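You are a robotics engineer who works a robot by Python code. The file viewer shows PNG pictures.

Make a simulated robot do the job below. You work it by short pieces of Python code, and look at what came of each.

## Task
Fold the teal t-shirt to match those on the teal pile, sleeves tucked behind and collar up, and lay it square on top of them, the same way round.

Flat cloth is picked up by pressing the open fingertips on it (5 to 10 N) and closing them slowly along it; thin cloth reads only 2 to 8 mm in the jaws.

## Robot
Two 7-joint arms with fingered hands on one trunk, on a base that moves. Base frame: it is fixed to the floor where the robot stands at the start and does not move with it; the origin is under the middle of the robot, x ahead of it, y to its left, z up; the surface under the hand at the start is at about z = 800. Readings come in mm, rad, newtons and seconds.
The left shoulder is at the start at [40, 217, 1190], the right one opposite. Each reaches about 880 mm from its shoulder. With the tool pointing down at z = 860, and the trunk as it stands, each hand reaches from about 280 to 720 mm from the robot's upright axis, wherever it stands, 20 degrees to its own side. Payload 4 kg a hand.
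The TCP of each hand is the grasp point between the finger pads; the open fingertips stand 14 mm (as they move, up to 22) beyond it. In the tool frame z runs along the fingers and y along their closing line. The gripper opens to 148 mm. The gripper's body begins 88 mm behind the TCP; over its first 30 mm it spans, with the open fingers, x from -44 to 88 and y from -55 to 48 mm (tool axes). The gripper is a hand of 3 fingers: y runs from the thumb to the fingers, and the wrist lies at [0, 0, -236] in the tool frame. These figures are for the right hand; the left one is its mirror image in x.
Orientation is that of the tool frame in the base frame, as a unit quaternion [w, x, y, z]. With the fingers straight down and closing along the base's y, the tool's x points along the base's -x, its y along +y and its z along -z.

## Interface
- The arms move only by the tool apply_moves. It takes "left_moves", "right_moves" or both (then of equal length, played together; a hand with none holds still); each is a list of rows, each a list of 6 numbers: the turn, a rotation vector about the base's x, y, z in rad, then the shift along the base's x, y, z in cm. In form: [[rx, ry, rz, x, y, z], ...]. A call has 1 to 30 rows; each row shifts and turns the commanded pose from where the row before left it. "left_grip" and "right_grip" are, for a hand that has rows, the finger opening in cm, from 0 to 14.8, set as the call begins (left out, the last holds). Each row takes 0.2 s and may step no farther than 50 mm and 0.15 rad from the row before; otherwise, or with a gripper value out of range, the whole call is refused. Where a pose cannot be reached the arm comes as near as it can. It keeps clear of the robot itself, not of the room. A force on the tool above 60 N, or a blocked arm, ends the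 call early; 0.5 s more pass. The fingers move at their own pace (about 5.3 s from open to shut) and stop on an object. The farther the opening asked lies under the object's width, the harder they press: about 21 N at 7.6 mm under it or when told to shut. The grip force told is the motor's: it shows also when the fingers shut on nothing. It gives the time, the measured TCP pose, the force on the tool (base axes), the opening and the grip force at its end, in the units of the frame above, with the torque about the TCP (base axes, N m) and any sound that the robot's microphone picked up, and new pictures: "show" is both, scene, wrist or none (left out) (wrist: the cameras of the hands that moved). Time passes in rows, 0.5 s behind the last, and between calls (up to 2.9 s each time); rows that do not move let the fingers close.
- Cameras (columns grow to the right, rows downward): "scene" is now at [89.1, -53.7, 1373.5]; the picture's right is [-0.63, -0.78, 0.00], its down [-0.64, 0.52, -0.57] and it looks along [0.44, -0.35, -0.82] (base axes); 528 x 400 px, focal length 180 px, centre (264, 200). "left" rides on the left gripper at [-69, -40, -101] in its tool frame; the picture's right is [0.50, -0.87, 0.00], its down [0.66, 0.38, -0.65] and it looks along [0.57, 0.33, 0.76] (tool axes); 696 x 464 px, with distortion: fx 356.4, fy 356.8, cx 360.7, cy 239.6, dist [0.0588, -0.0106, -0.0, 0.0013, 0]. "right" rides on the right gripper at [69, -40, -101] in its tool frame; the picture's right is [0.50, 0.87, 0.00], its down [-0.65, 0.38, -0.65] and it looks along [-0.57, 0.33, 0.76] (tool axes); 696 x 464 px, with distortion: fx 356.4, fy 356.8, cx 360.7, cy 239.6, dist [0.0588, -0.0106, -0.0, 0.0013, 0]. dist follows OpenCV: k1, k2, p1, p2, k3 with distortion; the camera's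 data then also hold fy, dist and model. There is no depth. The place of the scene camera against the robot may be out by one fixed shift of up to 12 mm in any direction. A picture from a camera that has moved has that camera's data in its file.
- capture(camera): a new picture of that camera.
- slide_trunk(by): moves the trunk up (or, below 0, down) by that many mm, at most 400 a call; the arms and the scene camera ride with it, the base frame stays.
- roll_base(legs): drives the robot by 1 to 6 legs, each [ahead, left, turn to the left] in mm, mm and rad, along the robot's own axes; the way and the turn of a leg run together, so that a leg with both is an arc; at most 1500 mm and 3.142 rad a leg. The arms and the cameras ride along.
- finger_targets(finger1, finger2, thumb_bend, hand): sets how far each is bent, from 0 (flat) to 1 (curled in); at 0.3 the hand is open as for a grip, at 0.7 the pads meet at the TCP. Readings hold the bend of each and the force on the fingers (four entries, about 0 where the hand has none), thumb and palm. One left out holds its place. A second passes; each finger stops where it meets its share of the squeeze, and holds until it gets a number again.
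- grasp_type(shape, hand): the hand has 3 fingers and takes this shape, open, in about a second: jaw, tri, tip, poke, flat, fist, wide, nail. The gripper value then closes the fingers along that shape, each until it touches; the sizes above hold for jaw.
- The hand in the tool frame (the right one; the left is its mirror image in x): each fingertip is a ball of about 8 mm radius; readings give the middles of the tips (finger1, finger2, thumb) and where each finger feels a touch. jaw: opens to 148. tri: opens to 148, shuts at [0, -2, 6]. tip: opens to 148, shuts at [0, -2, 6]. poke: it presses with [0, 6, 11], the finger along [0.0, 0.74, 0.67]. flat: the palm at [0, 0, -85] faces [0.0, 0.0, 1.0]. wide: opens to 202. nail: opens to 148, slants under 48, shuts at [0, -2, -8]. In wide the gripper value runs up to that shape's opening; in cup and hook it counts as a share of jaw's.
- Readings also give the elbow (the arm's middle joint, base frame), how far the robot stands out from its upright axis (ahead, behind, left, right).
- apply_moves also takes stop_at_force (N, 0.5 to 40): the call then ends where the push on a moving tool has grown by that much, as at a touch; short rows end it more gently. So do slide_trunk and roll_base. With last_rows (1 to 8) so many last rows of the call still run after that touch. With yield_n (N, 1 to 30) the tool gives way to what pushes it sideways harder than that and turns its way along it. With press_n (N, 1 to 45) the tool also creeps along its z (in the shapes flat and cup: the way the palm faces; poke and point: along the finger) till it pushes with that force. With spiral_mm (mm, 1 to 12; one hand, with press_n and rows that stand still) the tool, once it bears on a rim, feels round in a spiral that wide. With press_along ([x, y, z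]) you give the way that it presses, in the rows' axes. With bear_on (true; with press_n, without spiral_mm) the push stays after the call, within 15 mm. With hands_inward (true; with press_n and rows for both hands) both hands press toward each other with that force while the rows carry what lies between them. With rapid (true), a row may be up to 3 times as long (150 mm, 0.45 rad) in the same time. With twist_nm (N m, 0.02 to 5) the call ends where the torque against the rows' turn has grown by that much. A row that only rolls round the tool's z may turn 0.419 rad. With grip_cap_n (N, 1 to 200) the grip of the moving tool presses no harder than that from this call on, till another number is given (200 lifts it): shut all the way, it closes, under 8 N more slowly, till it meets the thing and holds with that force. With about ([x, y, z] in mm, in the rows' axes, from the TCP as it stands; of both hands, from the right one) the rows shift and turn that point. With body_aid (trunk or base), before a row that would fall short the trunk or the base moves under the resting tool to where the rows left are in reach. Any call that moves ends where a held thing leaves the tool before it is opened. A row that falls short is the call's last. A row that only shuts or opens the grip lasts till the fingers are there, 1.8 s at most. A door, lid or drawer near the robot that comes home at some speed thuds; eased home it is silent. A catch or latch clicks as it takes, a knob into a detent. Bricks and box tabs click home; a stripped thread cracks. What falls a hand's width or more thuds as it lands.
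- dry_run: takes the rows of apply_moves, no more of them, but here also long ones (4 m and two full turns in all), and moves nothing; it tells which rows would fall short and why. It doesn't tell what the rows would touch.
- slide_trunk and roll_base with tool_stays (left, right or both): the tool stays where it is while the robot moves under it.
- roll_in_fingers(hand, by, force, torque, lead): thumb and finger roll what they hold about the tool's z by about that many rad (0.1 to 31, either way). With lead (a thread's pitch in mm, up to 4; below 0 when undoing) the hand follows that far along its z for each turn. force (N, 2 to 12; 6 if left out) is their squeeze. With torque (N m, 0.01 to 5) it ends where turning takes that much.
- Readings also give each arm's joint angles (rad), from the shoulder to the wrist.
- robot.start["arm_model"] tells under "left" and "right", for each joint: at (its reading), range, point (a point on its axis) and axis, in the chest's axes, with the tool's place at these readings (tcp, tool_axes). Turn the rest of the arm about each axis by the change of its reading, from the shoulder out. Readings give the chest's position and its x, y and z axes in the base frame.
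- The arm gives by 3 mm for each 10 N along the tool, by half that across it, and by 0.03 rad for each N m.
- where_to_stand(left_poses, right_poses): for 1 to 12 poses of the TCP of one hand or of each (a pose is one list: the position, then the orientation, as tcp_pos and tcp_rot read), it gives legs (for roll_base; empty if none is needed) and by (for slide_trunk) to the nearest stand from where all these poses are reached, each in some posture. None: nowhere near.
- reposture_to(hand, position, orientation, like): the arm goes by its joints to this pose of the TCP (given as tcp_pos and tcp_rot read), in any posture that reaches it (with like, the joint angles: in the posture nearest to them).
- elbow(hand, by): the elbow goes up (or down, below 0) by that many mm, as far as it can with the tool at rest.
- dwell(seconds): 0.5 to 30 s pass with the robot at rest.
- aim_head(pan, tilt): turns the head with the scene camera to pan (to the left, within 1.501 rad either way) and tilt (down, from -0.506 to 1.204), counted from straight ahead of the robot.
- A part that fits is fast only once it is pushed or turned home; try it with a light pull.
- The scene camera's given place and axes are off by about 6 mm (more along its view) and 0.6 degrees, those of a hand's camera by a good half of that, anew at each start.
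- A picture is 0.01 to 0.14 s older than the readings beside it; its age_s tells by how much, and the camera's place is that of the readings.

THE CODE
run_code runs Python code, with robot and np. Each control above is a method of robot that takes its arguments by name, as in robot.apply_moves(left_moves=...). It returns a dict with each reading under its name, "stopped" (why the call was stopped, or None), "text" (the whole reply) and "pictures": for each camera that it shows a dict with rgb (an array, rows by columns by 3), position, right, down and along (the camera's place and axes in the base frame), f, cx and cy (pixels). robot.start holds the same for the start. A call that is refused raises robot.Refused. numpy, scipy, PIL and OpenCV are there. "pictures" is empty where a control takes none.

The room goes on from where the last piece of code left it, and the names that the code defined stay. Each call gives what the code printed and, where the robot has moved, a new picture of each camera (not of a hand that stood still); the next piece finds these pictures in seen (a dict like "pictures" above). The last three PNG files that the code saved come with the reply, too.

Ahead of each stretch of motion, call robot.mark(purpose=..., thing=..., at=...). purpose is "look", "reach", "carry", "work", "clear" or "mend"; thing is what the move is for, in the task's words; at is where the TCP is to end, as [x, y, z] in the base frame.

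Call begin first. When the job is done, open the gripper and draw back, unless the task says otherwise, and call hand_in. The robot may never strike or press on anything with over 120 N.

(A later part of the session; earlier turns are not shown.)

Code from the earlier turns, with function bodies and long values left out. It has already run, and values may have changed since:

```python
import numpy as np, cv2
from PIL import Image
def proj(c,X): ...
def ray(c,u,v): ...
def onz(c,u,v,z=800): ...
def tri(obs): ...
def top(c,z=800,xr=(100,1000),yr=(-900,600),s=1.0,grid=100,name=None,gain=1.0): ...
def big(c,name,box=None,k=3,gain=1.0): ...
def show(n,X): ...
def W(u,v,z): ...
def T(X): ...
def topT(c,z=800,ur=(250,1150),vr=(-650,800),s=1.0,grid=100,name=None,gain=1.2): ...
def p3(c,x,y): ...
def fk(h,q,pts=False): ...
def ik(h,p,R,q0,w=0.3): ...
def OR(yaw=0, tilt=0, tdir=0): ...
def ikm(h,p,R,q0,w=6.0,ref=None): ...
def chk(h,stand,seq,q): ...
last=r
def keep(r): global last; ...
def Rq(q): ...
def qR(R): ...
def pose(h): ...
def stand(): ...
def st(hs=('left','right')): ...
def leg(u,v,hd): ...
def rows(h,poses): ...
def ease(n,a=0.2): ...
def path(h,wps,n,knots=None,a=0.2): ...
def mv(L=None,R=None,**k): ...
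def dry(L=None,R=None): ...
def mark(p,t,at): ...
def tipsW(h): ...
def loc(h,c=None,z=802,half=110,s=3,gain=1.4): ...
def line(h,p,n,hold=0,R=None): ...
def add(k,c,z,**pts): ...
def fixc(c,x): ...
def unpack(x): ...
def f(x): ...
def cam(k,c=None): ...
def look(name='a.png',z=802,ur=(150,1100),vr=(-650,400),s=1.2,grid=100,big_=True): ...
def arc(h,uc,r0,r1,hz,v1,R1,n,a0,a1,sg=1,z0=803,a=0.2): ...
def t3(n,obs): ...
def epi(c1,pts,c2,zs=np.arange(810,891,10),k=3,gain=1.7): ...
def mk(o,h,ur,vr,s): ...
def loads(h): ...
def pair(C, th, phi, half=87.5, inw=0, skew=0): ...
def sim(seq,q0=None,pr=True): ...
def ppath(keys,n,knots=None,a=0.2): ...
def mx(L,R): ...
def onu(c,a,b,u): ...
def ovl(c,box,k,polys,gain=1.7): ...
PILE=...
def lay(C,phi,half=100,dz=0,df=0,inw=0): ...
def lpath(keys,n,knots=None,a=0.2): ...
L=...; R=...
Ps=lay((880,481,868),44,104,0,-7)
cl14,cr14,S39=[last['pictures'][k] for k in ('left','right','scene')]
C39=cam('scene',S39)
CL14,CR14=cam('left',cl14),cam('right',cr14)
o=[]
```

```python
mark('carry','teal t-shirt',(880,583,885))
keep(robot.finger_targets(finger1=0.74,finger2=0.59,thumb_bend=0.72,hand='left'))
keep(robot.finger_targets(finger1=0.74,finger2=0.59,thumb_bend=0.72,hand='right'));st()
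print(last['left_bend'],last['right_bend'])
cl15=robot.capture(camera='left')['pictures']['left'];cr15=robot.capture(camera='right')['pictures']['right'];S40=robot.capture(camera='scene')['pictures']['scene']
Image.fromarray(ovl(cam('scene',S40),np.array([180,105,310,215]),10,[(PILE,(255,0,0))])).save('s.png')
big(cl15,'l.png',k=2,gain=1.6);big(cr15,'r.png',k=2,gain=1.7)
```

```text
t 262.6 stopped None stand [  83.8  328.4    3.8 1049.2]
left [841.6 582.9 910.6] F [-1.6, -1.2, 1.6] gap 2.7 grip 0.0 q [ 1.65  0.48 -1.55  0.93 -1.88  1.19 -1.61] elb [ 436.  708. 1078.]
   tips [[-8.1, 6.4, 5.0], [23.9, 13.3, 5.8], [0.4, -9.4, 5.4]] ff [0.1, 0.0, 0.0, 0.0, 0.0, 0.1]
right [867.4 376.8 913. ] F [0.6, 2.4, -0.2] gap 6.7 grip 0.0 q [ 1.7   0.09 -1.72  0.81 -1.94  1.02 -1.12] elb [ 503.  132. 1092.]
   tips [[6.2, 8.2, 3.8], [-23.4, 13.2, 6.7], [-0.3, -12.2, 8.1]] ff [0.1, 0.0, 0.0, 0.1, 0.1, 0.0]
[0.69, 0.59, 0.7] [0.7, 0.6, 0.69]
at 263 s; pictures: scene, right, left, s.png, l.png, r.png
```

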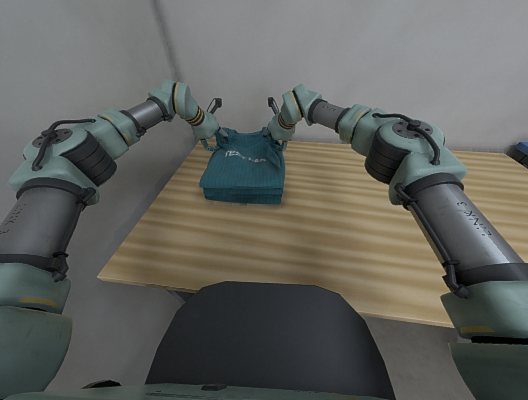

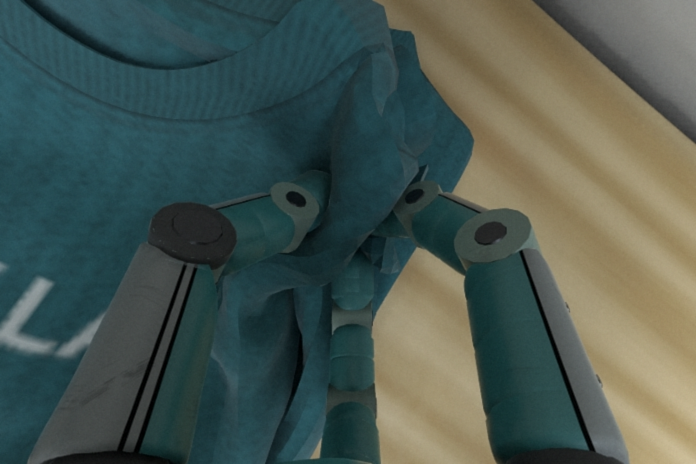

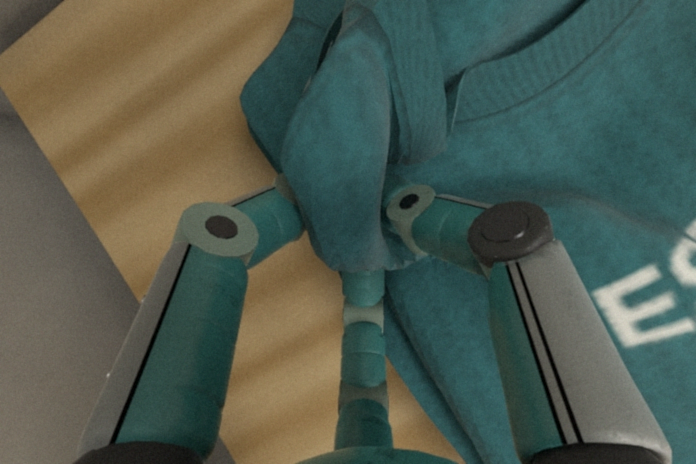

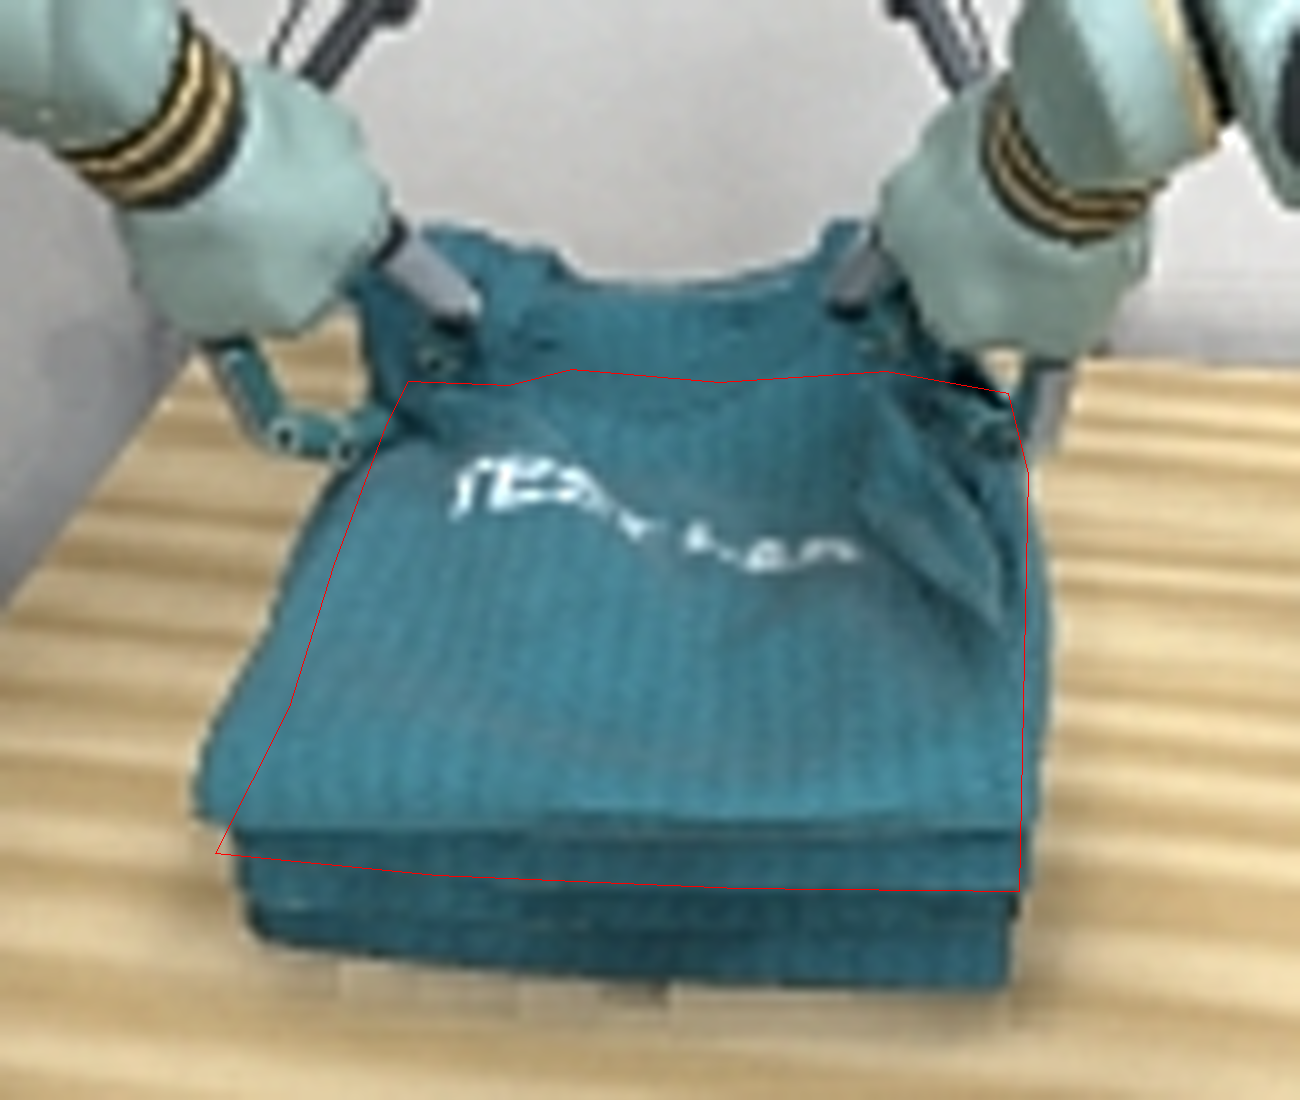

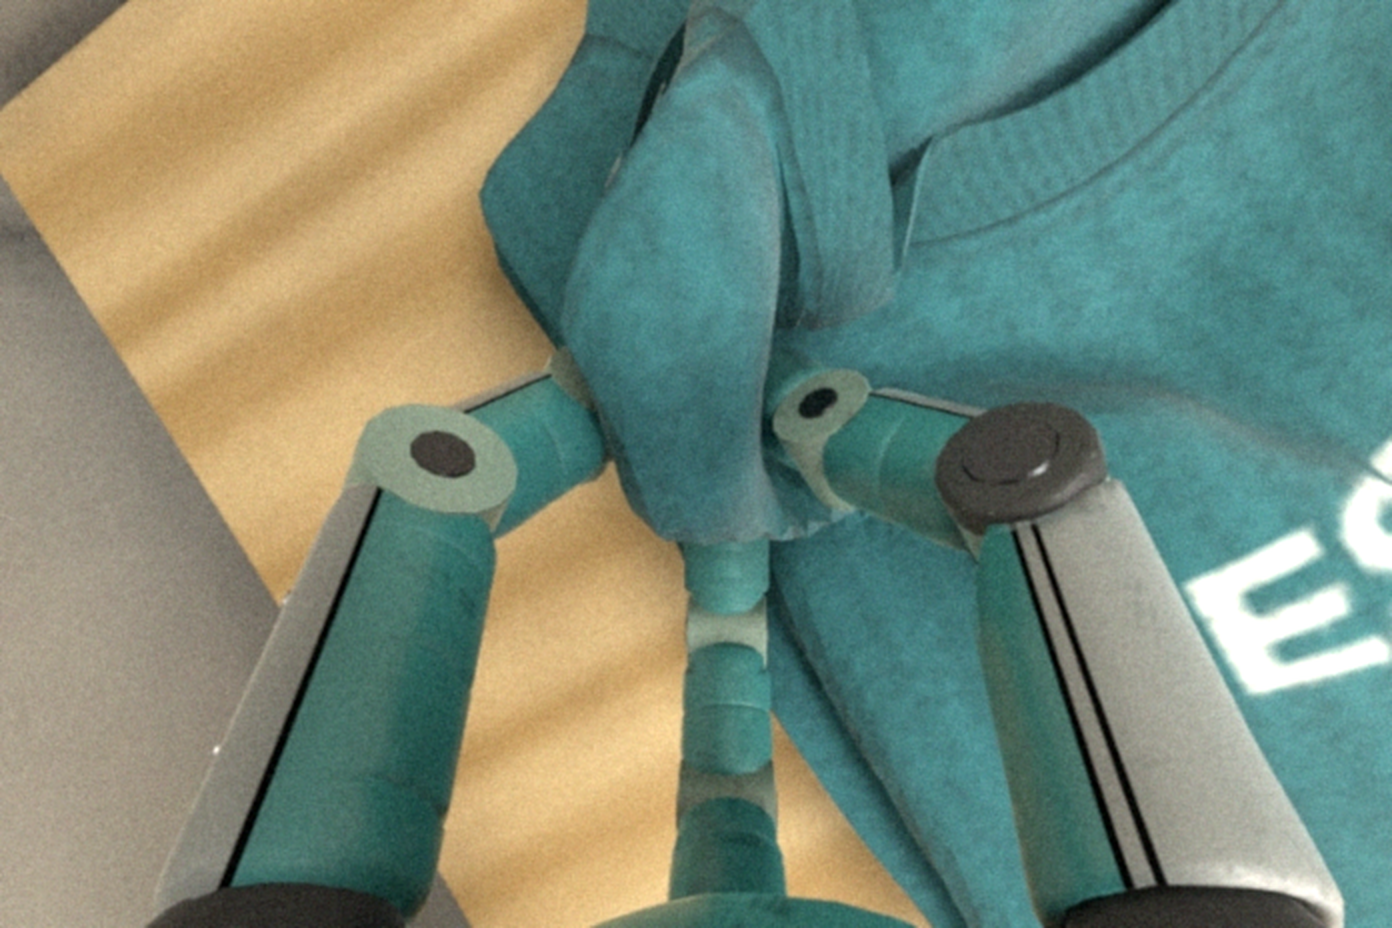

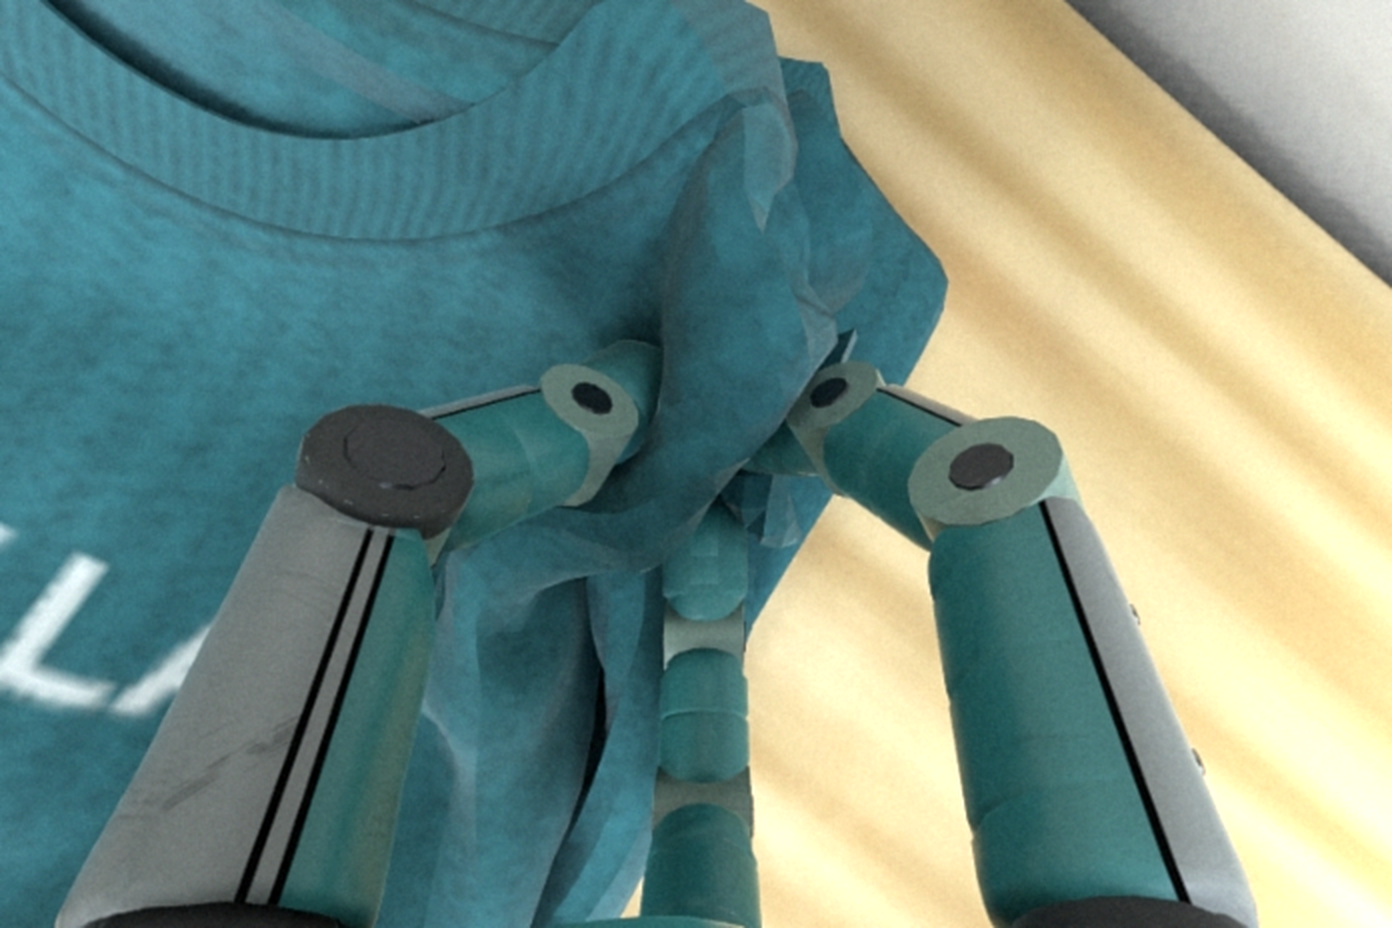

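```python
mark('carry','teal t-shirt',(869,584,889))
L,R=lpath([((877,481.5,889),45,104,0,-2)],6);mx(L,R);print(L[-1][0],R[-1][0])
mv(L,R,show='both');st()
cl16,cr16,S41=[last['pictures'][k] for k in ('left','right','scene')];C41=cam('scene',S41)
Image.fromarray(ovl(C41,np.array([180,105,310,215]),10,[(PILE,(255,0,0))])).save('s.png')
big(cl16,'l.png',k=2,gain=1.6);big(cr16,'r.png',k=2,gain=1.7)
```

```text
max row [0.02, 0.69, 0.021, 0.6]
[868.65468229 585.18392196 889.        ] [885.34531771 377.81607804 889.        ]
t 264.4 stopped None stand [  83.7  328.4    3.9 1049.3]
left [866.8 584.9 892.3] F [-5.0, -0.1, 6.6] gap 2.9 grip 0.1 q [ 1.58  0.45 -1.52  0.87 -1.91  1.03 -1.6 ] elb [ 441.  699. 1056.]
   tips [[-8.1, 6.4, 5.0], [22.8, 13.1, 5.2], [0.4, -9.4, 5.4]] ff [0.0, 0.0, 0.1, 0.0, 0.0, 0.0]
right [883.6 376.9 891.6] F [-1.7, 1.7, 3.4] gap 6.7 grip 0.0 q [ 1.64  0.09 -1.73  0.81 -2.02  0.88 -1.03] elb [ 504.  133. 1070.]
   tips [[6.2, 8.2, 3.8], [-23.0, 14.1, 5.4], [0.6, -12.7, 7.1]] ff [0.0, 0.1, 0.0, 0.0, 0.1, 0.0]
at 265 s; pictures: scene, right, left, s.png, l.png, r.png
```

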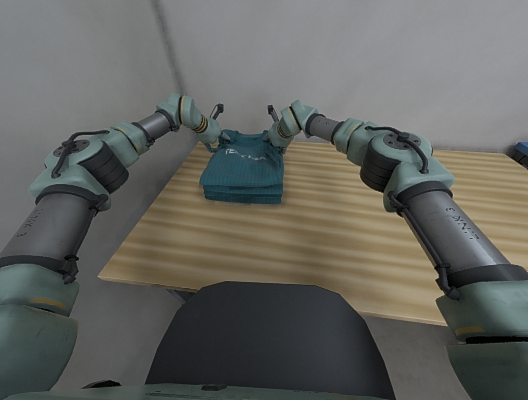

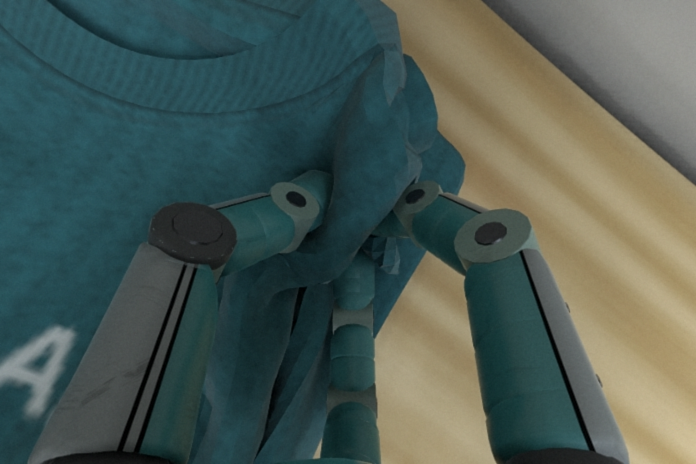

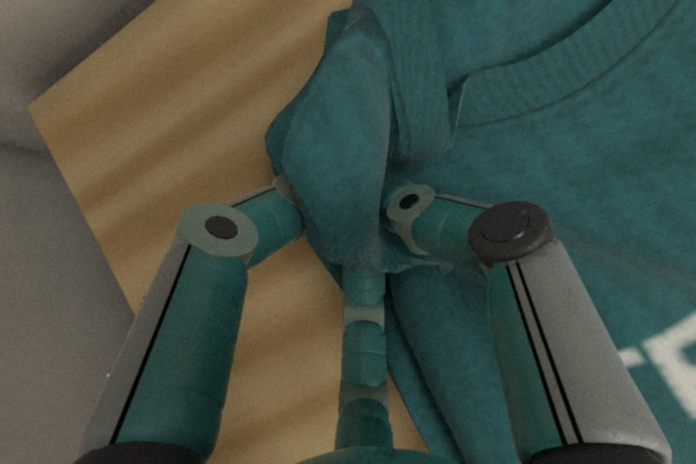

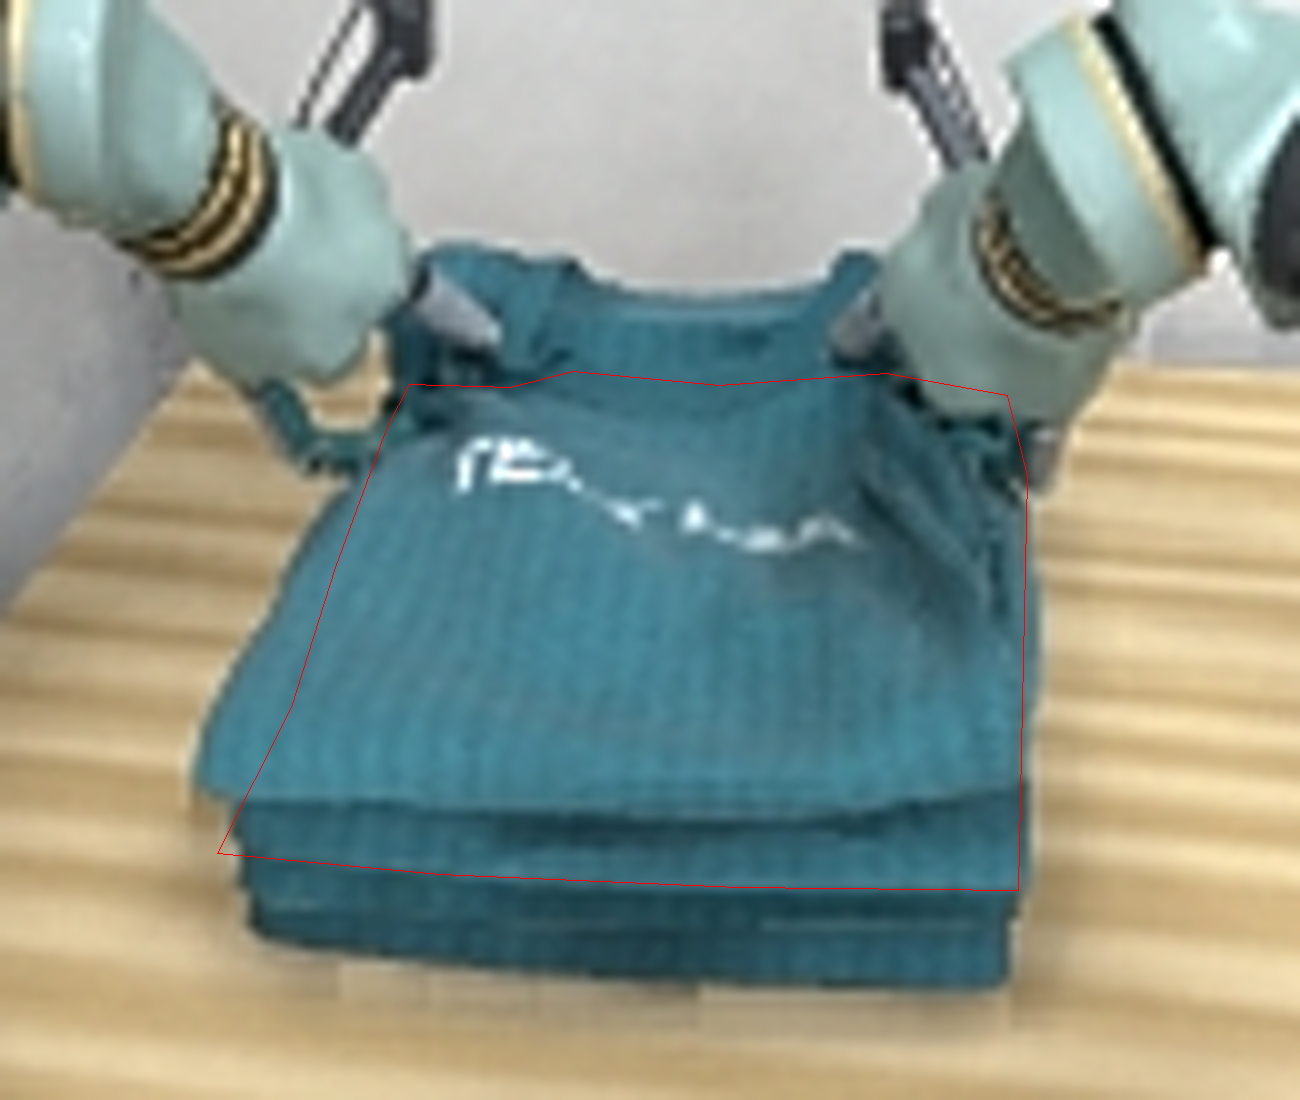

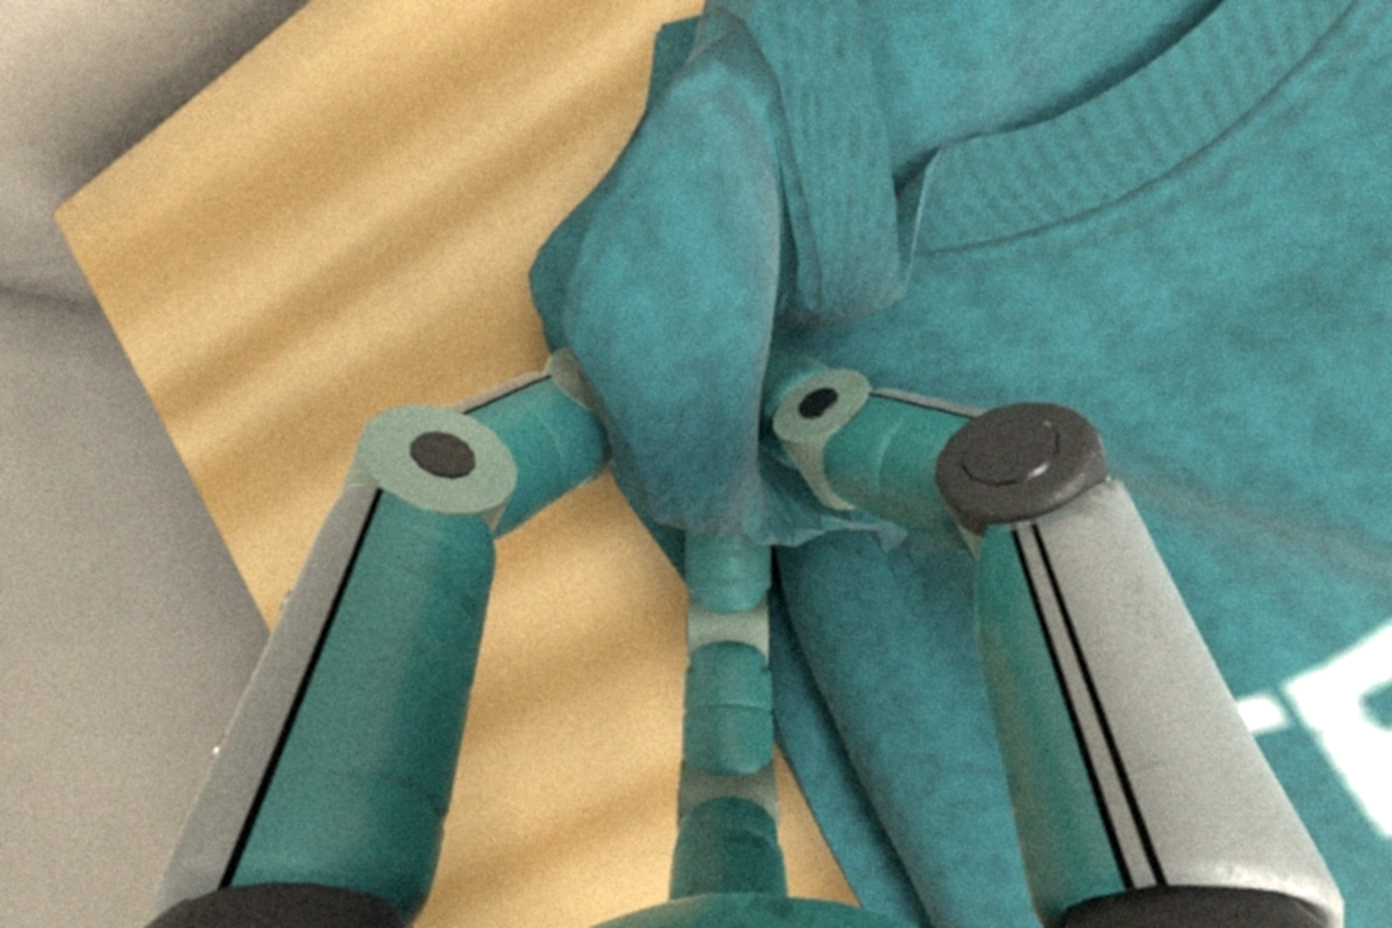

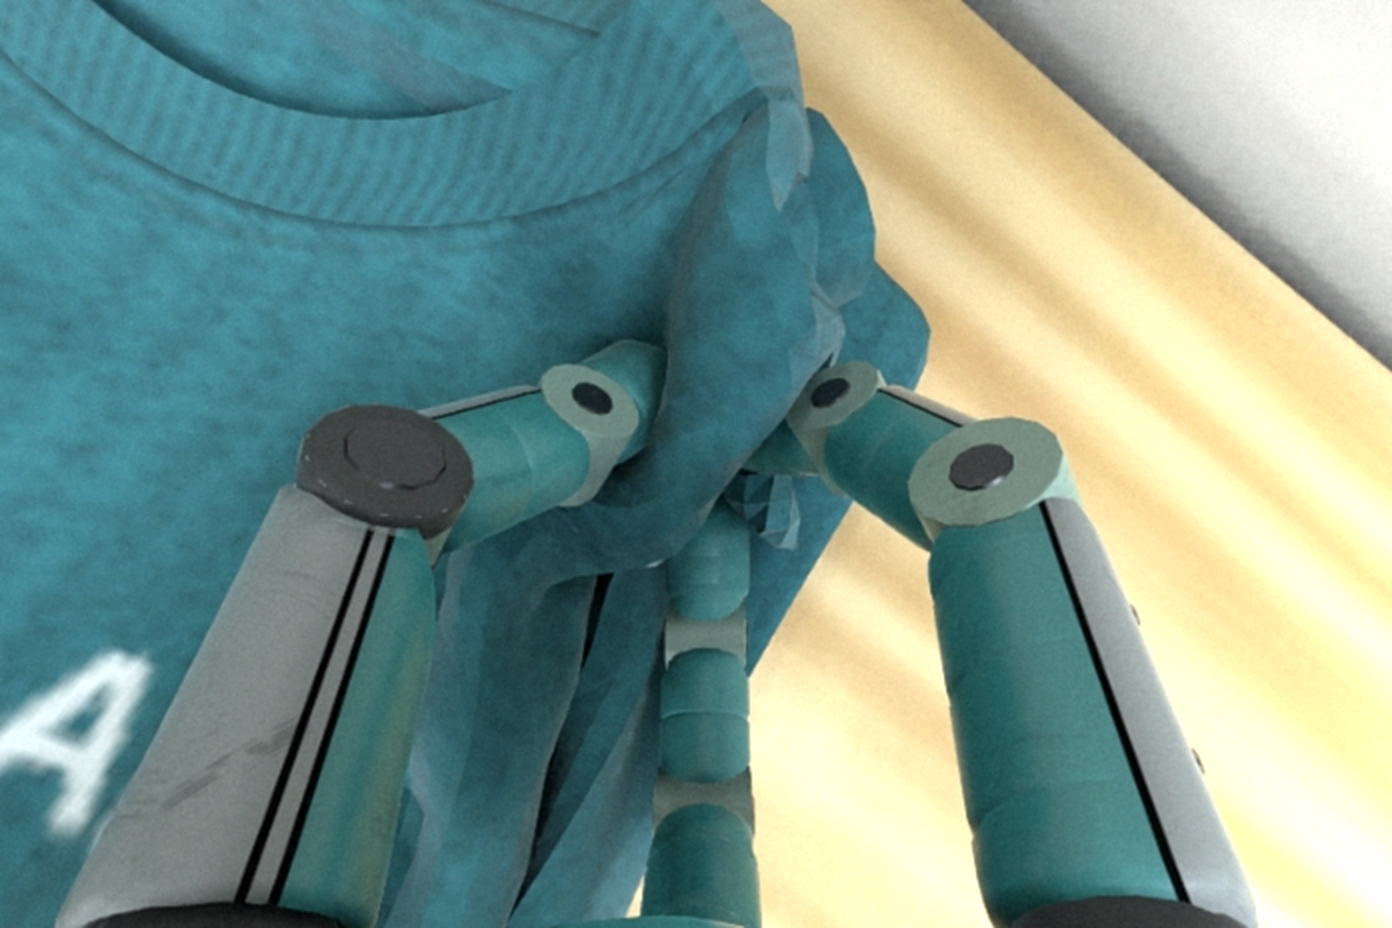

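```python
for h in ('left','right'): print(h,[list(map(float,np.round(T(x),1))) for x in tipsW(h)],last[h+'_wrist_torque'])
CL16,CR16=cam('left',cl16),cam('right',cr16)
print('pile far-left corner',np.round(T(onz(CL16,265,138,846))),' far-right',np.round(T(onz(CR16,464,165,846))))
t3('pile FL',[(CL14,240,100),(CL16,264.5,138)]);t3('pile FR',[(CR14,472,138),(CR16,464,165)])
o=[]
for z in (870,890):
    A=topT(CL16,z=z,ur=(760,1020),vr=(310,650),s=2.4,grid=50,gain=1.7);B=topT(CR16,z=z,ur=(760,1020),vr=(310,650),s=2.4,grid=50,gain=1.8);o.append(np.hstack([A,B]))
Image.fromarray(np.vstack(o)).save('a.png')
A=topT(C41,z=846,ur=(560,1000),vr=(280,680),s=2,grid=50,gain=1.7);B=topT(C41,z=860,ur=(560,1000),vr=(280,680),s=2,grid=50,gain=1.7)
Image.fromarray(np.hstack([A,B])).save('b.png')
```

```text
left [[877.1, 589.9, 893.0], [854.9, 597.1, 871.6], [868.5, 574.6, 889.4]] [0.28, 0.11, 0.18]
right [[892.6, 370.5, 891.9], [874.4, 363.9, 869.2], [885.7, 391.1, 889.4]] [-0.2, 0.17, -0.1]
pile far-left corner [940. 613. 846.]  far-right [955. 343. 846.]
pile FL [959.8 623.3 807.6] [array([-0.6, -0.5]), array([0.6, 0.5])]
pile FR [954.7 344.2 847.6] [array([0.2, 1.1]), array([-0.3, -1.1])]
at 265 s; pictures: a.png, b.png
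```

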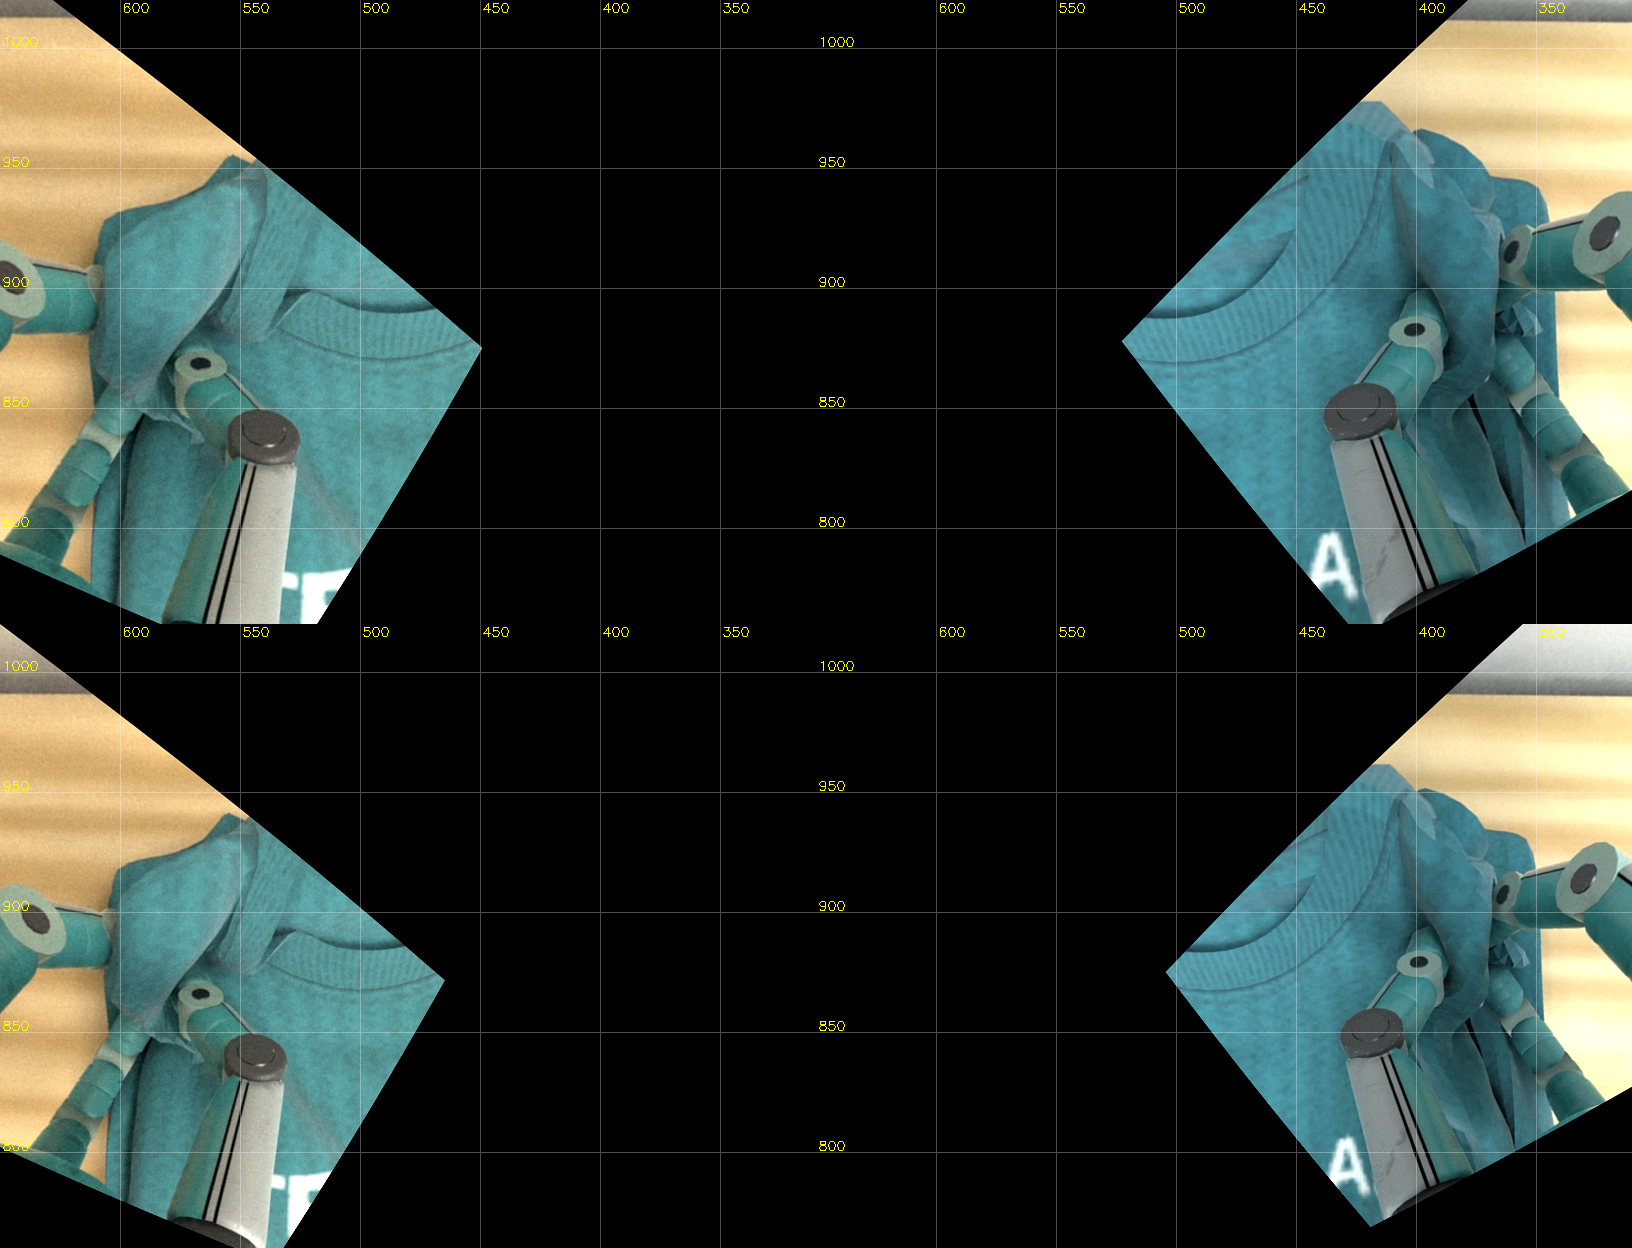

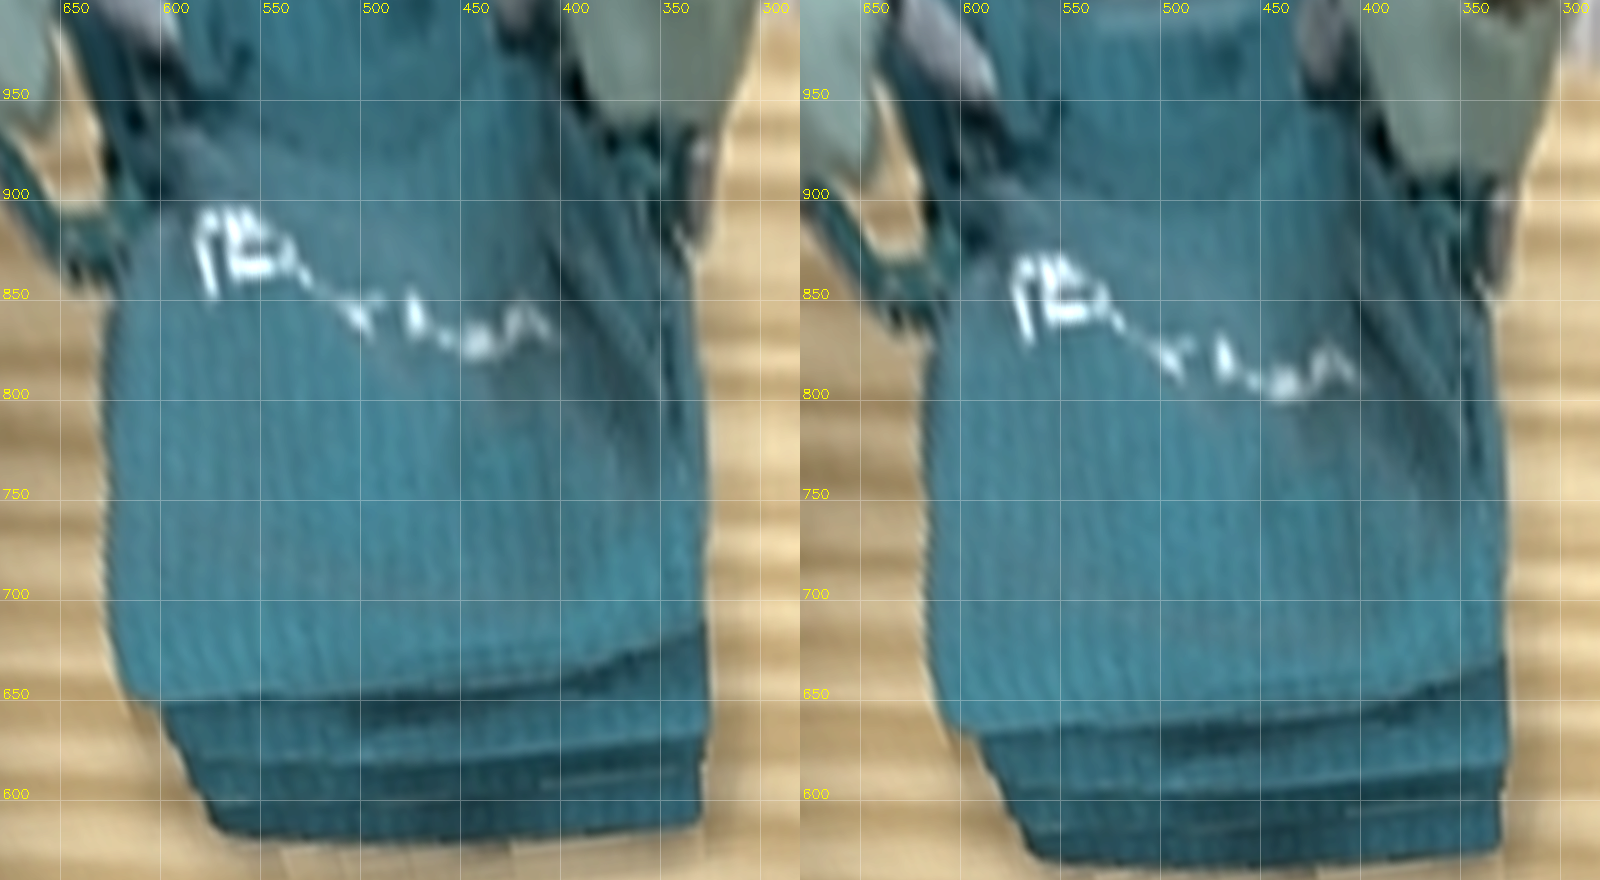

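```python
mark('clear','teal t-shirt',(868,592,897))
pl,pr=pose('left')[0],pose('right')[0]
L=line('left',pl+[0,6,5],4,hold=3);R=line('right',pr+[1,-6,4.5],4,hold=3)
mv(L,R,left_grip=4.0,right_grip=4.0,show='both');st()
cl17,cr17,S42=[last['pictures'][k] for k in ('left','right','scene')];C42=cam('scene',S42)
Image.fromarray(ovl(C42,np.array([180,105,310,215]),10,[(PILE,(255,0,0))])).save('s.png')
big(cl17,'l.png',k=2,gain=1.6);big(cr17,'r.png',k=2,gain=1.7)
```

```text
t 267.0 stopped None stand [  83.8  328.4    3.8 1049.2]
left [868.8 591.5 894. ] F [-1.3, -0.7, 1.8] gap 24.5 grip 0.7 q [ 1.59  0.46 -1.51  0.86 -1.9   1.04 -1.61] elb [ 440.  702. 1058.]
   tips [[-16.6, 8.6, 5.0], [11.2, 6.2, 4.0], [0.8, -22.3, 4.8]] ff [0.1, 0.1, 0.0, 0.1, 0.0, 0.0]
right [886.4 372.  892.6] F [0.7, 2.0, -0.7] gap 33.6 grip 0.8 q [ 1.64  0.1  -1.73  0.82 -2.02  0.88 -1.03] elb [ 505.  128. 1071.]
   tips [[18.2, 10.7, 4.5], [-16.4, 9.9, 3.6], [0.0, -23.2, 4.8]] ff [0.1, 0.0, 0.0, 0.2, 0.1, 0.0]
at 267 s; pictures: scene, right, left, s.png, l.png, r.png
```

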